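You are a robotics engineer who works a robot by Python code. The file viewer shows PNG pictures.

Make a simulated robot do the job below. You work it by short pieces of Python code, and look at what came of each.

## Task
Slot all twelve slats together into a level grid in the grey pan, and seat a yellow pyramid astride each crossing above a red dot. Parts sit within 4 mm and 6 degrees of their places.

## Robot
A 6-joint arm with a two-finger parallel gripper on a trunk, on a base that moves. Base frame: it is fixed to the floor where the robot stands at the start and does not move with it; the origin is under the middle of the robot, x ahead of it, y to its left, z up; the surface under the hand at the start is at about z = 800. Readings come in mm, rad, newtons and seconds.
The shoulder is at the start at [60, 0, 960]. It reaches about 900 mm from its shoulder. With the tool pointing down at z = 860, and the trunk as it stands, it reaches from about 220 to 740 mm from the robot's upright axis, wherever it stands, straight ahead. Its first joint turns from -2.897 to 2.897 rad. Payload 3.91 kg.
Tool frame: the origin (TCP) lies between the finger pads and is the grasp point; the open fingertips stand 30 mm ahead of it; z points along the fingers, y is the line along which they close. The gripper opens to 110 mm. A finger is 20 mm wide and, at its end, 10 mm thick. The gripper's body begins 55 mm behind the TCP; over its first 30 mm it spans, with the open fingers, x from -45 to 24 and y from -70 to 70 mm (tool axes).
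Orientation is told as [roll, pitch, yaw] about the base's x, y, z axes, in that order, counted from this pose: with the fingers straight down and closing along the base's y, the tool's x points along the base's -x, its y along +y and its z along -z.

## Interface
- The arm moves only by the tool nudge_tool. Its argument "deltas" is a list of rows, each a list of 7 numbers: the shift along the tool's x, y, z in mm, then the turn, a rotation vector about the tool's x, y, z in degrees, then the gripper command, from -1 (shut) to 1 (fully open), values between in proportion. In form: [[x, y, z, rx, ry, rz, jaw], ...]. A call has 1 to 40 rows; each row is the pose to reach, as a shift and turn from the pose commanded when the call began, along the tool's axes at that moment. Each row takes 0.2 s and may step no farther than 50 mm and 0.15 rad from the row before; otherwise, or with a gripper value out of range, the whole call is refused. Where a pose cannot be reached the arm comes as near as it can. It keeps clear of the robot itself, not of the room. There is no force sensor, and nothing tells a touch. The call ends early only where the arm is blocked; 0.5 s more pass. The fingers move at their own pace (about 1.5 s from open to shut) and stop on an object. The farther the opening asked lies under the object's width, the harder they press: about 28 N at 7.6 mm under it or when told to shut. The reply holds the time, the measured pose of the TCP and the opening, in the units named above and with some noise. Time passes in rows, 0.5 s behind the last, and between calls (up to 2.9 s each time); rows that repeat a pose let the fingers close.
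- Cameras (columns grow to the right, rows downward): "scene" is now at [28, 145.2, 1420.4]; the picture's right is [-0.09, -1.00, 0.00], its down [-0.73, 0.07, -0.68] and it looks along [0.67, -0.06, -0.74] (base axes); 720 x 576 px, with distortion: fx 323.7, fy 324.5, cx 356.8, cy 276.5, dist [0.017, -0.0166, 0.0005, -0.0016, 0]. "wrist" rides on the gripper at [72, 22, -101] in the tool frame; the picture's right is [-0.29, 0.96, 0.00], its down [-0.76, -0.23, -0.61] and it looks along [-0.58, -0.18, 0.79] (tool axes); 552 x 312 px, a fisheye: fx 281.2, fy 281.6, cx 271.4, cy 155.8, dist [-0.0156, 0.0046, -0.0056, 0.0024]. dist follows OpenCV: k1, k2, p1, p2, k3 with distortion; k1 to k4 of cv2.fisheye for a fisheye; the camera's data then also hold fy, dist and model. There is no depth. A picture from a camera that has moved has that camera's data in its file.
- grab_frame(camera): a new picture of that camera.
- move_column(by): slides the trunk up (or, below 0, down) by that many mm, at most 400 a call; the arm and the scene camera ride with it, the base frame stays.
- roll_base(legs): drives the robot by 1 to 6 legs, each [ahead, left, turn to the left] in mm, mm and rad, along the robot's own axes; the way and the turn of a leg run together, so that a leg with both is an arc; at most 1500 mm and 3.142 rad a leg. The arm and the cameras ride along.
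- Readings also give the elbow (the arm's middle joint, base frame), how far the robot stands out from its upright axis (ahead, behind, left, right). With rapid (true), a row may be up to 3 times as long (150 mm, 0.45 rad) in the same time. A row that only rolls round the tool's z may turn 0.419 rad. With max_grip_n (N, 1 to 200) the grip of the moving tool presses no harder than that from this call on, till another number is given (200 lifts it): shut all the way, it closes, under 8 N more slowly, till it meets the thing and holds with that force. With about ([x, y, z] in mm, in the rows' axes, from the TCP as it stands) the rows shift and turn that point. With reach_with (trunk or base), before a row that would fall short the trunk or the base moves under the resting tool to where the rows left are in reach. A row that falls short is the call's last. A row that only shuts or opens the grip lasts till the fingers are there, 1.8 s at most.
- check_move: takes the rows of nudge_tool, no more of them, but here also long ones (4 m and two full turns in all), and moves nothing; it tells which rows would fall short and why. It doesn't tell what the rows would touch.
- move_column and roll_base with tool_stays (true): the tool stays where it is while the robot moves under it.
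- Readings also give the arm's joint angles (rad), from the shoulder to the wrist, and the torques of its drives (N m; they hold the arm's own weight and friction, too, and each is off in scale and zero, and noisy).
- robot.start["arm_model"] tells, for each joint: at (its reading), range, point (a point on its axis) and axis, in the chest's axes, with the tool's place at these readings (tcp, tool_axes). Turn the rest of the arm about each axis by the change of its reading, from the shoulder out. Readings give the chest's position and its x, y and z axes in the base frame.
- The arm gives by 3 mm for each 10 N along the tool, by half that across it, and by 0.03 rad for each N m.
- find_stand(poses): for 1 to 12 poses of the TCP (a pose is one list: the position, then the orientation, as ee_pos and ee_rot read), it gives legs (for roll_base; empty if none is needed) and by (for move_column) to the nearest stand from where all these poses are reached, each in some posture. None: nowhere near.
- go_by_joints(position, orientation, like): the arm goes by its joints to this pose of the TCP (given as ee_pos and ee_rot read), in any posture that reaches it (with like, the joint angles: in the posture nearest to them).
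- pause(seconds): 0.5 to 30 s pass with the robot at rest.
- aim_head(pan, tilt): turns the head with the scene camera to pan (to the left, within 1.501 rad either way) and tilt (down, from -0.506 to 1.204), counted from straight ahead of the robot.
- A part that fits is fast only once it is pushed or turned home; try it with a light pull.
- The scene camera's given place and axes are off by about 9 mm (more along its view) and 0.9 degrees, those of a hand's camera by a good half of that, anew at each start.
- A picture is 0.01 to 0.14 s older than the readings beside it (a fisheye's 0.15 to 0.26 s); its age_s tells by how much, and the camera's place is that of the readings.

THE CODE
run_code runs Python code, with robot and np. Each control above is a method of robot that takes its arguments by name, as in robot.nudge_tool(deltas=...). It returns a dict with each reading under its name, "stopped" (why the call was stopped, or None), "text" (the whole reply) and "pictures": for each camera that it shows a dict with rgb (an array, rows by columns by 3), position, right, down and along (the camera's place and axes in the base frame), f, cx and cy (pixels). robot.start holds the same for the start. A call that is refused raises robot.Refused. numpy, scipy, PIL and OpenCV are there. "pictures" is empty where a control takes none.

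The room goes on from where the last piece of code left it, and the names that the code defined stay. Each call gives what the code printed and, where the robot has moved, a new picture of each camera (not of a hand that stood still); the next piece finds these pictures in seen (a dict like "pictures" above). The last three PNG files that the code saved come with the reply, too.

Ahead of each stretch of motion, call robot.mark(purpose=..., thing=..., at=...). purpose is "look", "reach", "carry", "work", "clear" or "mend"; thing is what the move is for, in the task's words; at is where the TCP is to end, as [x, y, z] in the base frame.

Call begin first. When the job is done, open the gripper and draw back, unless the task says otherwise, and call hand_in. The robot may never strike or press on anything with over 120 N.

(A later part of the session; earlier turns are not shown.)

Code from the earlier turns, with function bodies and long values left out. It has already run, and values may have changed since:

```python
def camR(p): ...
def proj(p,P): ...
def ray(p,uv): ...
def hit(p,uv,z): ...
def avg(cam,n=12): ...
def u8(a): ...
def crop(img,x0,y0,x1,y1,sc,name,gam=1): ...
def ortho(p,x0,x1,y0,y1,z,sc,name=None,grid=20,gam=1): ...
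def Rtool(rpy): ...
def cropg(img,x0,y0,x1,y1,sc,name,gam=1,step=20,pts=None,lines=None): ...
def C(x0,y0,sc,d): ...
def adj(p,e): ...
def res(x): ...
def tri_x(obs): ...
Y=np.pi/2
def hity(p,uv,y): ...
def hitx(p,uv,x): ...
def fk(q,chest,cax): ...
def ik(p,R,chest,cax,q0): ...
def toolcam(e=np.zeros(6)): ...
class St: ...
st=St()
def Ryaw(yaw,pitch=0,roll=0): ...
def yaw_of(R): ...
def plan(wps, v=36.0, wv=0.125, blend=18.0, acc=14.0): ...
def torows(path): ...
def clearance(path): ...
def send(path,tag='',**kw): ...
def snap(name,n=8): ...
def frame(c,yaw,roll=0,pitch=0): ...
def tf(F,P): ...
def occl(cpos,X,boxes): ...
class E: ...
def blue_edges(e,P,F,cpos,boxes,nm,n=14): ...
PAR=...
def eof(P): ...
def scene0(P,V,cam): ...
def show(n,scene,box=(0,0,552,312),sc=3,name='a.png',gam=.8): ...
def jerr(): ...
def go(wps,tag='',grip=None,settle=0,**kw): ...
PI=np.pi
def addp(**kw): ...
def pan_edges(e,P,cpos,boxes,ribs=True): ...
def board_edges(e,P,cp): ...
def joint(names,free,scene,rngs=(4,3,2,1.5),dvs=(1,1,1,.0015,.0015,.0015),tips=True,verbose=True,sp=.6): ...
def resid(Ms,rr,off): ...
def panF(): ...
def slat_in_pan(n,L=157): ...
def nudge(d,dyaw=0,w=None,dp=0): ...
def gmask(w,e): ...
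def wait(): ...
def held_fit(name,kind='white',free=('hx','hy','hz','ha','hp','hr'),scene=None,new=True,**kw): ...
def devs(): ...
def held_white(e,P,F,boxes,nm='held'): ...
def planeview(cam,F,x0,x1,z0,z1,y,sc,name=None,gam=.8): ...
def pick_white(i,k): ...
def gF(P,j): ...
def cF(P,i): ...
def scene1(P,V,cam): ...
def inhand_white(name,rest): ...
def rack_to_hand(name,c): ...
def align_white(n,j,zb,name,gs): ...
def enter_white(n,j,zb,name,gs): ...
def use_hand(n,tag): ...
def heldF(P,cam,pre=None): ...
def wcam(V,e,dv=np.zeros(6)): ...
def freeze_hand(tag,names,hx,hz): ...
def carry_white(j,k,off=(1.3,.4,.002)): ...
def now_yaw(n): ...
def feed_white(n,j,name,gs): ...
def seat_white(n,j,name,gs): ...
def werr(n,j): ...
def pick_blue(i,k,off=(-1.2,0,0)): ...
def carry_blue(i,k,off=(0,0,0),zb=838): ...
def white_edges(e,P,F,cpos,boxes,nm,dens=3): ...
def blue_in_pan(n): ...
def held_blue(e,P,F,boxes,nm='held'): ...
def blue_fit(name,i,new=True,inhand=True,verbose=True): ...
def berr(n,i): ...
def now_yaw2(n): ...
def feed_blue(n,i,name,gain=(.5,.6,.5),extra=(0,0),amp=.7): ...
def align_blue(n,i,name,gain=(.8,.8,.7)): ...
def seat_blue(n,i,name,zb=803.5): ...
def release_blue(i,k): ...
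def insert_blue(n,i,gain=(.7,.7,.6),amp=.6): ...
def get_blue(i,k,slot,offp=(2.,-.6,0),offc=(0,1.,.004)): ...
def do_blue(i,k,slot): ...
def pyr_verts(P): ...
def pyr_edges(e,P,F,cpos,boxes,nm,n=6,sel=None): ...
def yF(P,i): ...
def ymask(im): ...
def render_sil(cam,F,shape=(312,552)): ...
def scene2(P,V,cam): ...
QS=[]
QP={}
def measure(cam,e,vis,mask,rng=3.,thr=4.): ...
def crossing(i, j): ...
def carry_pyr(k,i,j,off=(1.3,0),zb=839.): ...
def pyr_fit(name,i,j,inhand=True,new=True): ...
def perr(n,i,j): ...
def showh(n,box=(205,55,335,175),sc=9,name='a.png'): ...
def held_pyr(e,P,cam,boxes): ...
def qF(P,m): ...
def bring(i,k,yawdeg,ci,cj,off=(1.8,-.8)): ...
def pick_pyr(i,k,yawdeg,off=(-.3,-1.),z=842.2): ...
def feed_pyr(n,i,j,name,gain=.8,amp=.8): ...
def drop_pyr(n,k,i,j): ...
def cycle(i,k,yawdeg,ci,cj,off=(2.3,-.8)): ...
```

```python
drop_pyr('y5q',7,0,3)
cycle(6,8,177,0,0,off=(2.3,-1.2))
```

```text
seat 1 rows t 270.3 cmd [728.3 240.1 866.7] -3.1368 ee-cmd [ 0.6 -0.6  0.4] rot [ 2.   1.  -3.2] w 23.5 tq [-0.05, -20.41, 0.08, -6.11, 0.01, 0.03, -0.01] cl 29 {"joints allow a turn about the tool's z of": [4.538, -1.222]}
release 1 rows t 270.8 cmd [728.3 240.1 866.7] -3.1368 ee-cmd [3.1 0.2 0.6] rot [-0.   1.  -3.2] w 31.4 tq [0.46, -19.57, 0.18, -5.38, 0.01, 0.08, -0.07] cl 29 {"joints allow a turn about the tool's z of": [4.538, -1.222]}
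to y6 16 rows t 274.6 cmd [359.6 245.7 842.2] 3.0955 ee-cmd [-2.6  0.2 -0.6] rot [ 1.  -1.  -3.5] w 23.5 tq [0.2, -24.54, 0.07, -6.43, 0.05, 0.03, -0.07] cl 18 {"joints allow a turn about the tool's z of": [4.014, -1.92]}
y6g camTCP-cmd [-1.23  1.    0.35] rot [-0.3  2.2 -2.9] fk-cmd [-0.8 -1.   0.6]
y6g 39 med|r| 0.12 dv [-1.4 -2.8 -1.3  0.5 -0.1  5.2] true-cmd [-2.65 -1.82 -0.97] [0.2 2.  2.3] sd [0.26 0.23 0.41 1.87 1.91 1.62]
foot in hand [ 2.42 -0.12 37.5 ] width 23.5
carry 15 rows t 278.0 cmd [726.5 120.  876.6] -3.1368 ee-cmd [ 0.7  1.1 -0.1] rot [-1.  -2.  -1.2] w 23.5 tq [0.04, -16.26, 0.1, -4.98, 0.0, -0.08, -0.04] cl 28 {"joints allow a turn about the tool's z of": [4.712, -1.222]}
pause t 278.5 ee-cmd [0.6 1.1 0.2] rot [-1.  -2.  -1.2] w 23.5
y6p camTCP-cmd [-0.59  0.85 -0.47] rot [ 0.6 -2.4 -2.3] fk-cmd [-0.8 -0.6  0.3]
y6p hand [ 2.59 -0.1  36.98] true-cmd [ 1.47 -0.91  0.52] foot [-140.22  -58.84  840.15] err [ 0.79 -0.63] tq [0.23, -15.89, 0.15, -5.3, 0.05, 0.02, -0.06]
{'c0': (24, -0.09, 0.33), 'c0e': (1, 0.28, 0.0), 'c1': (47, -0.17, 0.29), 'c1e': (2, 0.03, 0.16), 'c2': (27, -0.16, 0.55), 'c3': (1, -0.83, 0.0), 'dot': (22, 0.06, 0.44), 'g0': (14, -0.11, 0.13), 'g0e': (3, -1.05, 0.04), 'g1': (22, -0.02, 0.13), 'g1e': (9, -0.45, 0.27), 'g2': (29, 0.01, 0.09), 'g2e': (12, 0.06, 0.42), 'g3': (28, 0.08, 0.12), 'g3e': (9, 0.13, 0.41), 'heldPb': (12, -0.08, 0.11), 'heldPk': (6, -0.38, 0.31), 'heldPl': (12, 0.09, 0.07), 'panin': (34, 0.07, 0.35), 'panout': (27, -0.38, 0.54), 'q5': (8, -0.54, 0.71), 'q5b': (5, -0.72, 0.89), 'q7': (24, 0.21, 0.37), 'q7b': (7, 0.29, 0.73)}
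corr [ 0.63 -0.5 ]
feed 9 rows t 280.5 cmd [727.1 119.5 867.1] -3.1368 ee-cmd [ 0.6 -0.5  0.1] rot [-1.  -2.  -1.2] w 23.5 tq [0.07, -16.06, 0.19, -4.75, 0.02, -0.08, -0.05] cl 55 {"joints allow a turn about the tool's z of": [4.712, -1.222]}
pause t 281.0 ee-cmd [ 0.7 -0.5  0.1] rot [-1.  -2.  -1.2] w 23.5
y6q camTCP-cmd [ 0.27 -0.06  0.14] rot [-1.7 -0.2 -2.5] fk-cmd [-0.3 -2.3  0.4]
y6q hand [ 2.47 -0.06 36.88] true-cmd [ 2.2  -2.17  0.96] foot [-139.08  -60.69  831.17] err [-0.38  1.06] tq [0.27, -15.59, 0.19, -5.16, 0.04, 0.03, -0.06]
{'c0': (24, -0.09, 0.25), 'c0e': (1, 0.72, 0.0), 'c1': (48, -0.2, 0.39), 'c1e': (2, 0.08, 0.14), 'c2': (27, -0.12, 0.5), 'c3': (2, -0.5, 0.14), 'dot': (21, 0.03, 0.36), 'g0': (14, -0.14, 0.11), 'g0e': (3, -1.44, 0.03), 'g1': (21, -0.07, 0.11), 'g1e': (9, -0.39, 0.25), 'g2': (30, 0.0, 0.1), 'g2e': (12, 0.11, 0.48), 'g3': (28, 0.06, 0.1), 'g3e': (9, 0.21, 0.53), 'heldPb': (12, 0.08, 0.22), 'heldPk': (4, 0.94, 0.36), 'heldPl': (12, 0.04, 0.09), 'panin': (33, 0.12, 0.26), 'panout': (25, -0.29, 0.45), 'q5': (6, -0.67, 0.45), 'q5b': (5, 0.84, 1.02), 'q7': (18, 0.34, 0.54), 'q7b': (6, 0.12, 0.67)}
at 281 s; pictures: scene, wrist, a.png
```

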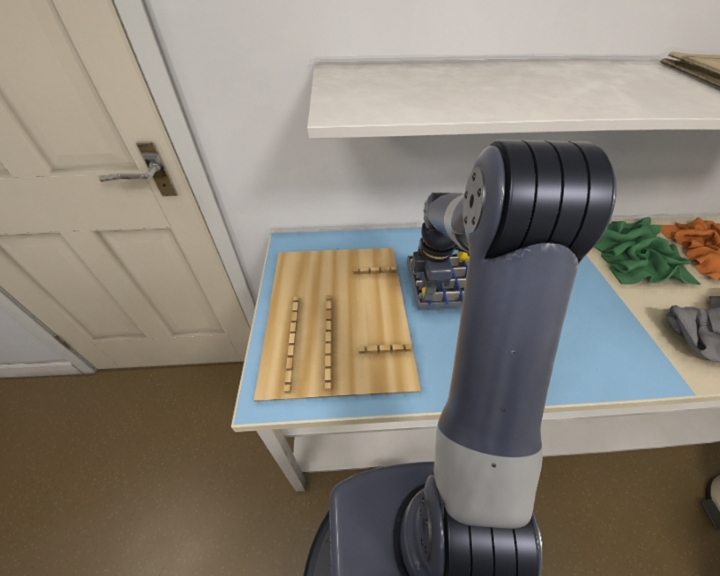

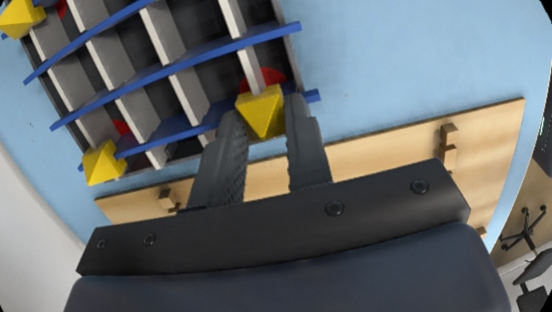

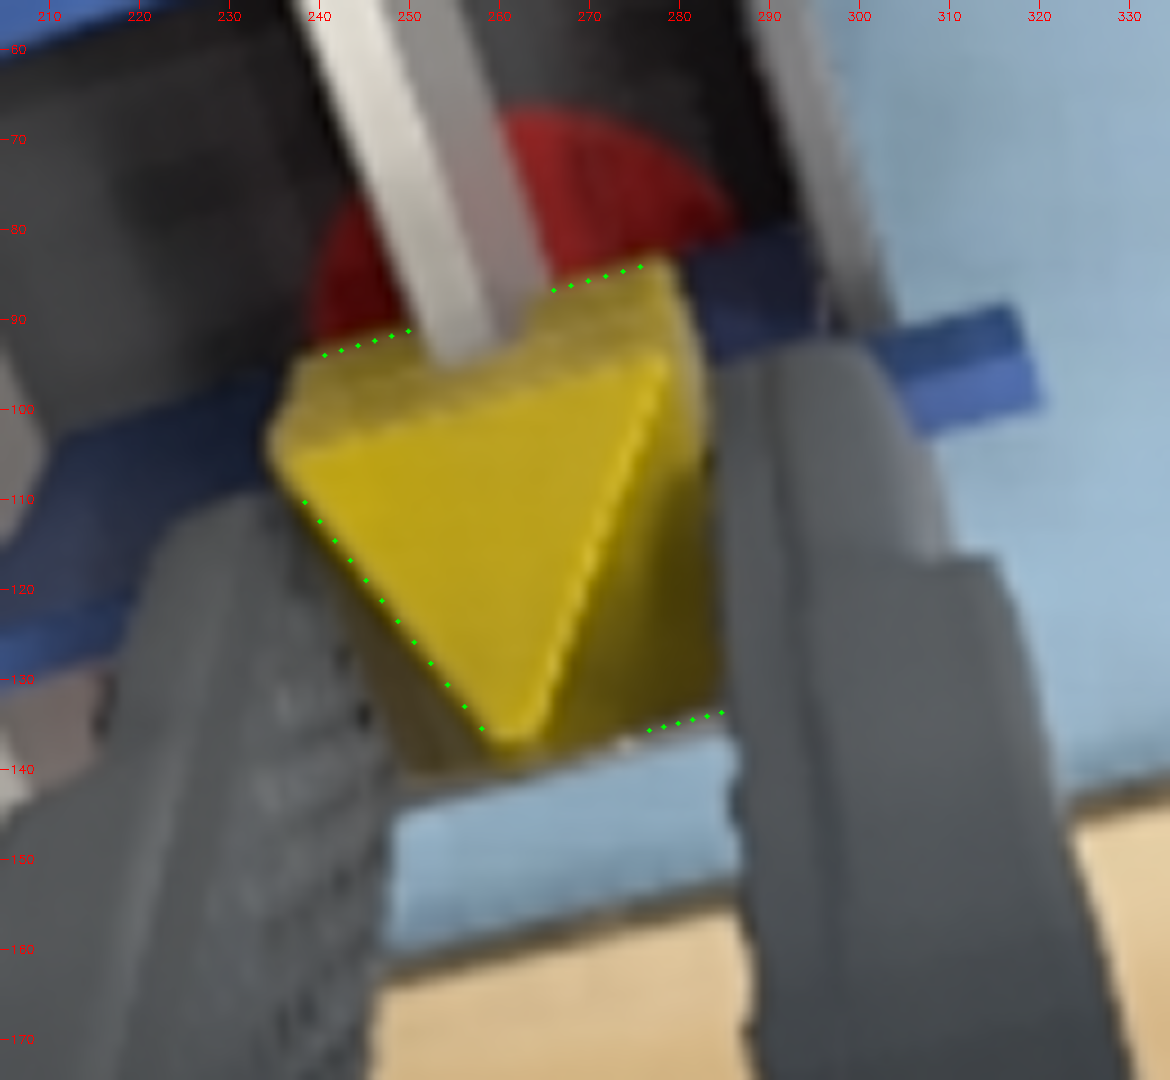

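```python
drop_pyr('y6q',8,0,0)
print(st.p, yaw_of(st.R), st.w)
```

```text
release 1 rows t 281.7 cmd [727.1 119.5 867.1] -3.1368 ee-cmd [ 1.3 -0.8 -0.8] rot [-2.  -4.  -1.2] w 31.1 tq [-0.23, -15.56, 0.19, -4.75, 0.02, -0.05, -0.02] cl 59 {"joints allow a turn about the tool's z of": [4.712, -1.222]}
[727.101 119.53  867.098] -3.1368172274546477 31.0
at 282 s; pictures: scene, wrist
```

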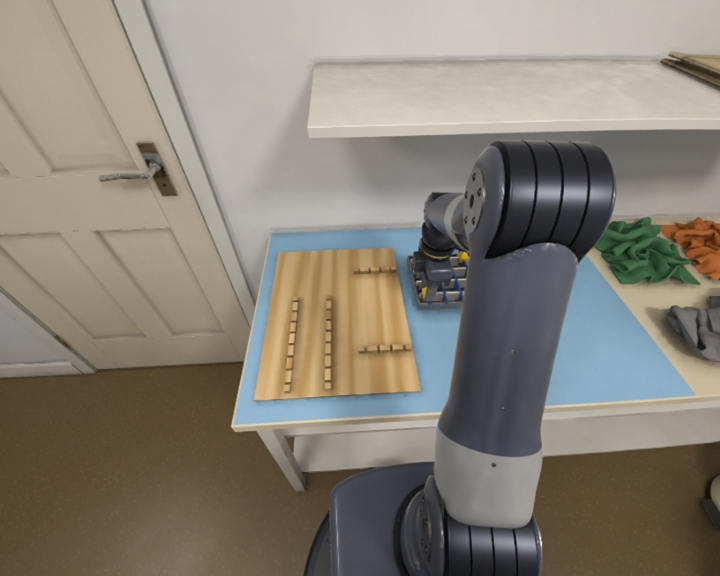

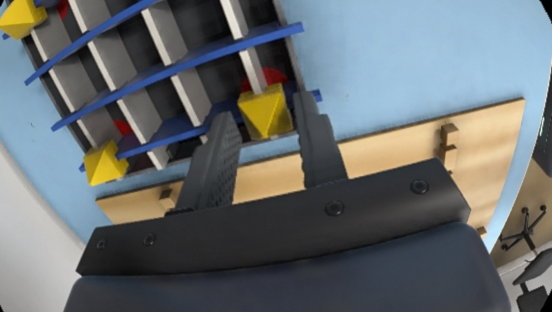

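```python
end=np.array([865.,35.,945.])
wps=[nudge([0,0,36])+(22,), (np.array([745.,100.,918.]),Ryaw(PI-0.15),60.), (end,Ryaw(Y+0.25),110.)]
path=plan(wps)
print(len(path),clearance(path))
for p,R,w in path: print(p.round(1),round(yaw_of(R),2),round(w))
print(robot.check_move(deltas=torows(path))['text'])
```

```text
15 38.22977747271421
[727.1 119.5 876.7] -3.14 31
[727.8 118.8 896.1] 3.14 32
[734.9 111.1 909.5] 3.08 44
[748.3  98.4 918.5] 2.96 61
[760.9  91.4 921.6] 2.84 67
[773.4  84.6 924.4] 2.71 72
[785.9  77.9 927.2] 2.59 77
[798.4  71.1 930. ] 2.47 82
[810.9  64.3 932.8] 2.35 87
[823.4  57.5 935.6] 2.23 93
[835.9  50.7 938.5] 2.1 98
[847.9  44.2 941.2] 1.99 103
[857.   39.4 943.2] 1.9 107
[862.6  36.3 944.5] 1.84 109
[865.  35. 945.] 1.82 110
every row is in reach
at 282 s; pictures: scene, wrist
```

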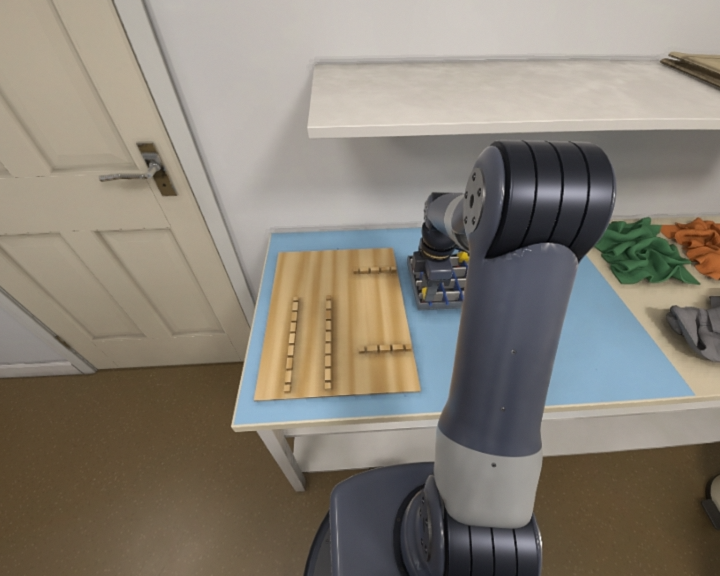

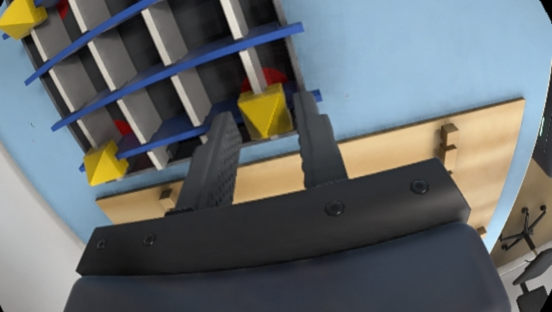

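```python
V=snap('rel8'); V.update(whites=[],blues=[],gs=[0,1,2,3],cs=list(range(8)),qs=list(QS),noboard=True)
robot.mark(purpose="clear",thing="finished grid with its pyramids",at=[865,35,945])
send(path,'draw back'); wait()
V=snap('fin'); V.update(whites=[],blues=[],gs=[0,1,2,3],cs=list(range(8)),qs=list(QS),noboard=True)
from PIL import Image
im=Image.fromarray(np.clip(V['rgb'],0,255).astype(np.uint8)).resize((1656,936),Image.LANCZOS); im.save('fin.png')
```

```text
rel8 camTCP-cmd [ 0.23  0.89 -0.46] rot [-1.8 -0.2 -0.7] fk-cmd [ 1.  -1.1  1. ]
draw back 15 rows t 285.5 cmd [865.  35. 945.] 1.8208 ee-cmd [-0.1 -0.4 -0.9] rot [-2.7 -1.7 -4.8] w 109.1 tq [-0.03, -12.51, 0.19, -5.52, -0.03, -0.02, -0.03] cl 38 {"joints allow a turn about the tool's z of": [3.665, -2.269]}
pause t 286.0 ee-cmd [-0.1 -0.5 -1.1] rot [-2.7 -1.7 -2.8] w 109.1
fin camTCP-cmd [ 0.38 -0.3  -0.75] rot [-1.9  0.5 -4.4] fk-cmd [-0.7 -0.1 -1.2]
at 286 s; pictures: scene, wrist, fin.png
```

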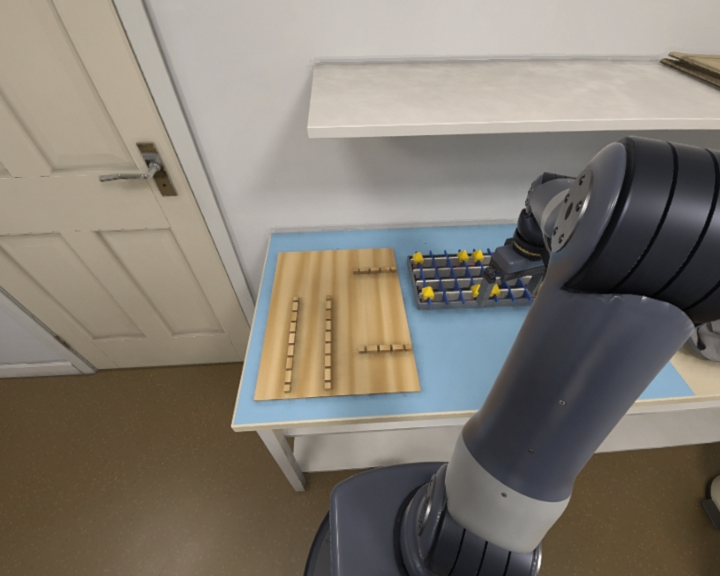

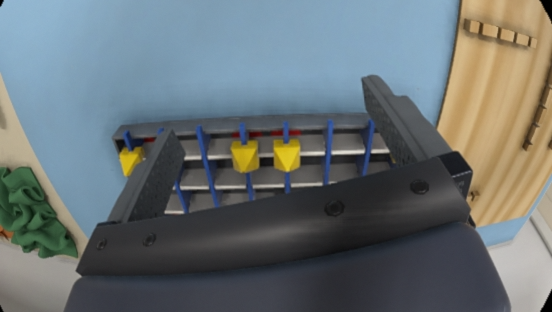

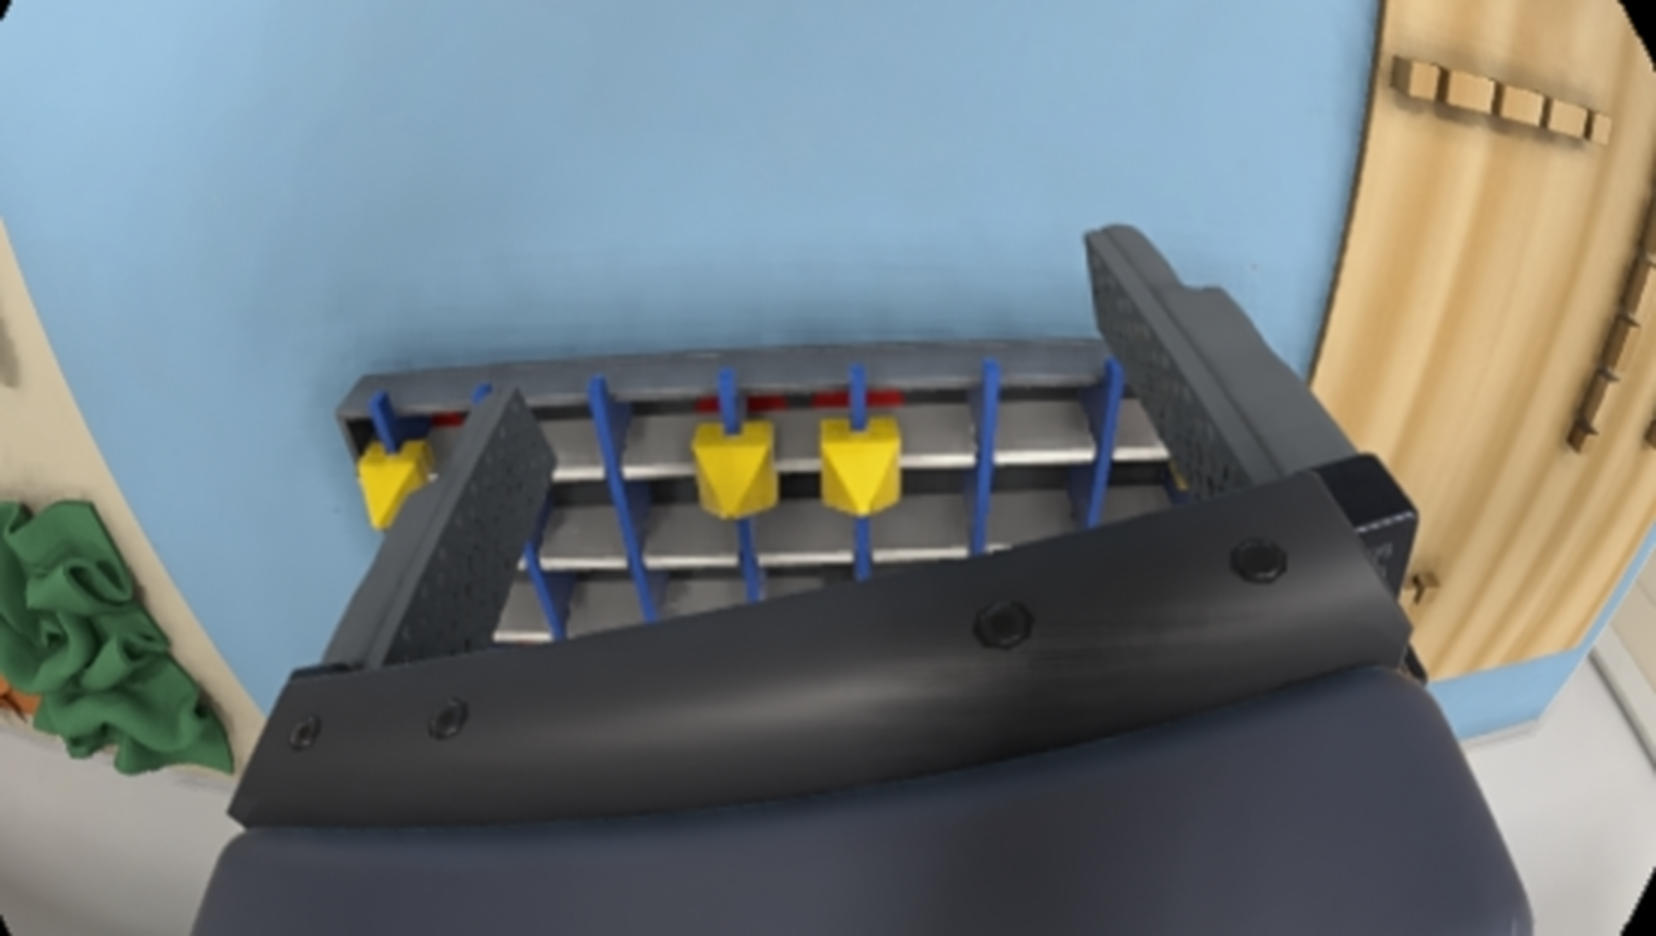

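```python
try:
    joint(['rel8','fin'],[f'q{k}{c}' for k in (2,4,6,7,8) for c in 'xyza'],scene2,tips=False,dvs=(2,2,2,.002,.002,.008))
except Exception as e:
    import traceback; traceback.print_exc()
for k in QS: print(k,QP[k],[round(PAR[f'q{k}{c}'],3) for c in 'xyza'])
show('fin',scene2); show('rel8',scene2)
S=avg('scene',10)
im=Image.fromarray(np.clip(S['rgb'],0,255).astype(np.uint8)).crop((395,225,555,325)).resize((1440,900),Image.LANCZOS); im.save('sc.png')
```

```text
q2x 1.10±0.47, q2y 0.00±0.44, q2z -0.41±0.71, q2a 0.0150±0.0321, q4x 0.25±0.22, q4y -0.08±0.54, q4z -1.38±0.74, q4a -0.0066±0.0189, q6x 0.67±0.17, q6y 0.03±0.54, q6z -0.99±0.72, q6a -0.0008±0.0185, q7x -0.55±0.27, q7y 0.97±0.49, q7z 0.18±0.47, q7a -0.0252±0.0212, q8x 0.08±0.37, q8y -0.46±0.23, q8z 0.69±0.70, q8a 0.0065±0.0167
rel8 377 med|r| 0.17 dv [ 2.8 -2.3  1.9 -2.5 -0.9 -2.8] true-cmd [ 3.03 -1.38  1.45] [-4.3 -1.1 -3.5] sd 
fin 363 med|r| 0.24 dv [-0.7 -0.7  0.  -1.   0.   0.3] true-cmd [-0.35 -1.04 -0.74] [-2.9  0.5 -4. ] sd 
1 (7, 3) [np.float64(-0.475), np.float64(-0.147), np.float64(-0.585), np.float64(-0.018)]
2 (7, 0) [np.float64(1.102), np.float64(0.004), np.float64(-0.411), np.float64(0.015)]
3 (4, 3) [np.float64(0.402), np.float64(0.926), 0, 0]
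4 (4, 0) [np.float64(0.247), np.float64(-0.079), np.float64(-1.377), np.float64(-0.007)]
5 (3, 3) [np.float64(0.119), np.float64(1.118), 0, 0]
6 (3, 0) [np.float64(0.672), np.float64(0.034), np.float64(-0.993), np.float64(-0.001)]
7 (0, 3) [np.float64(-0.55), np.float64(0.975), np.float64(0.185), np.float64(-0.025)]
8 (0, 0) [np.float64(0.084), np.float64(-0.46), np.float64(0.686), np.float64(0.006)]
at 286 s; pictures: a.png, sc.png
```

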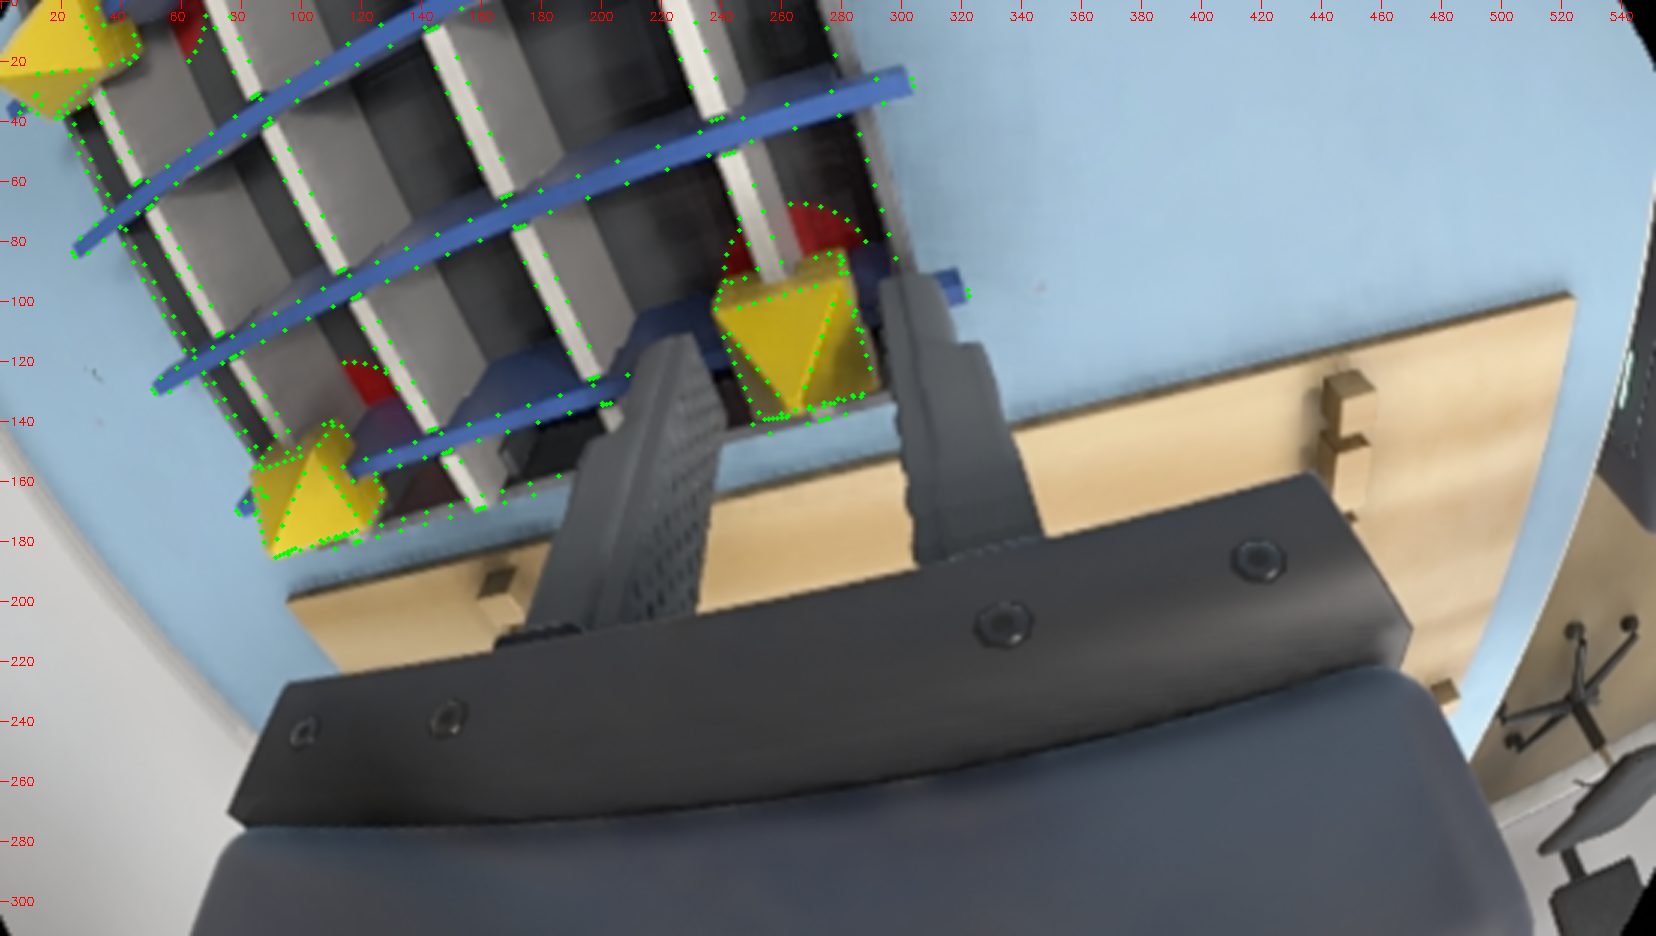

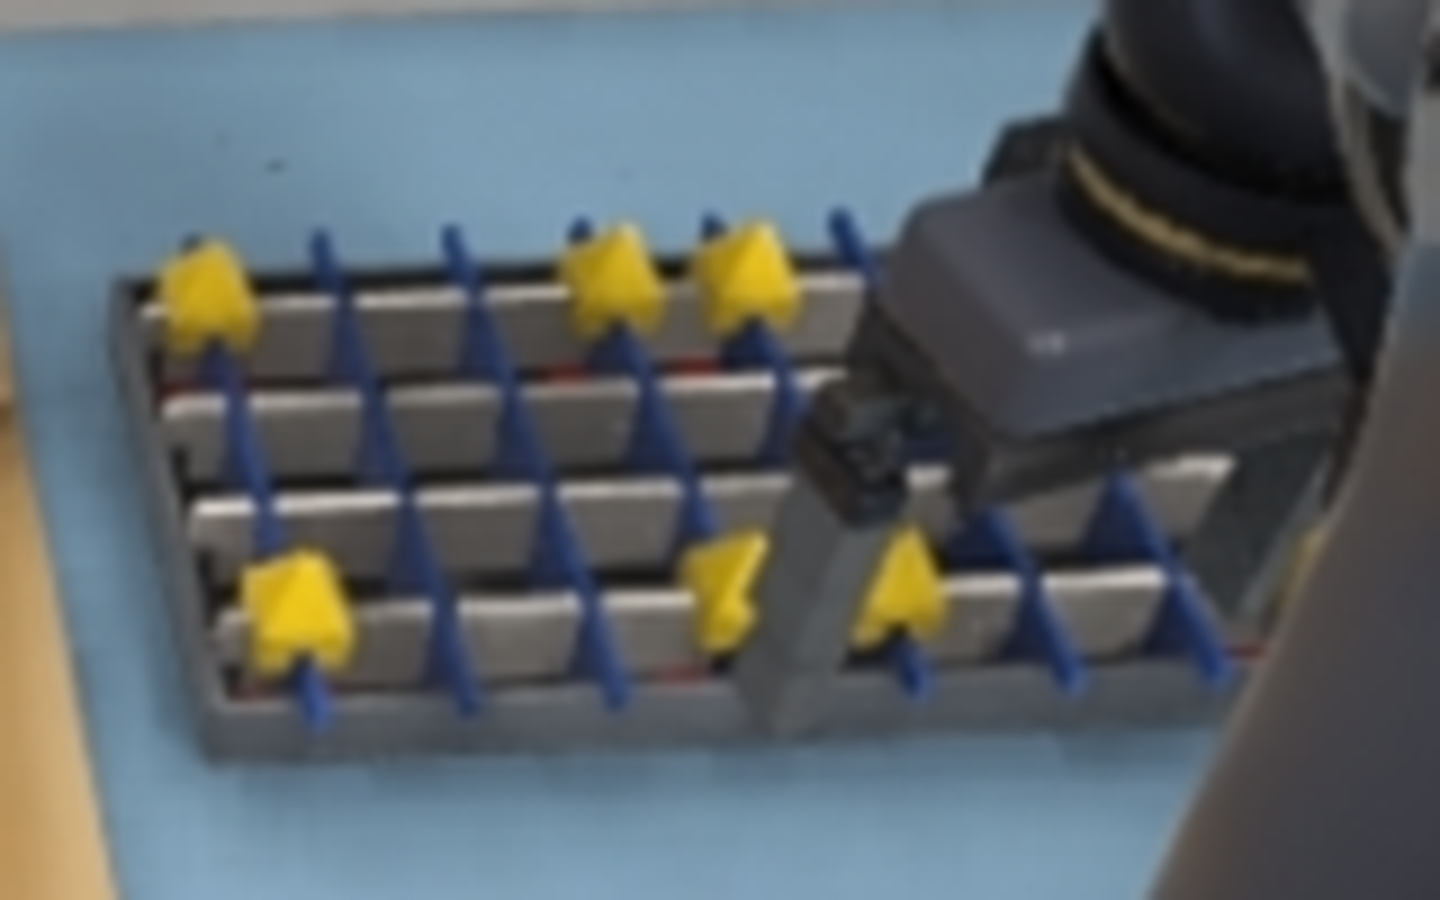

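Request:
hand_in()

```text
Handed in.
```

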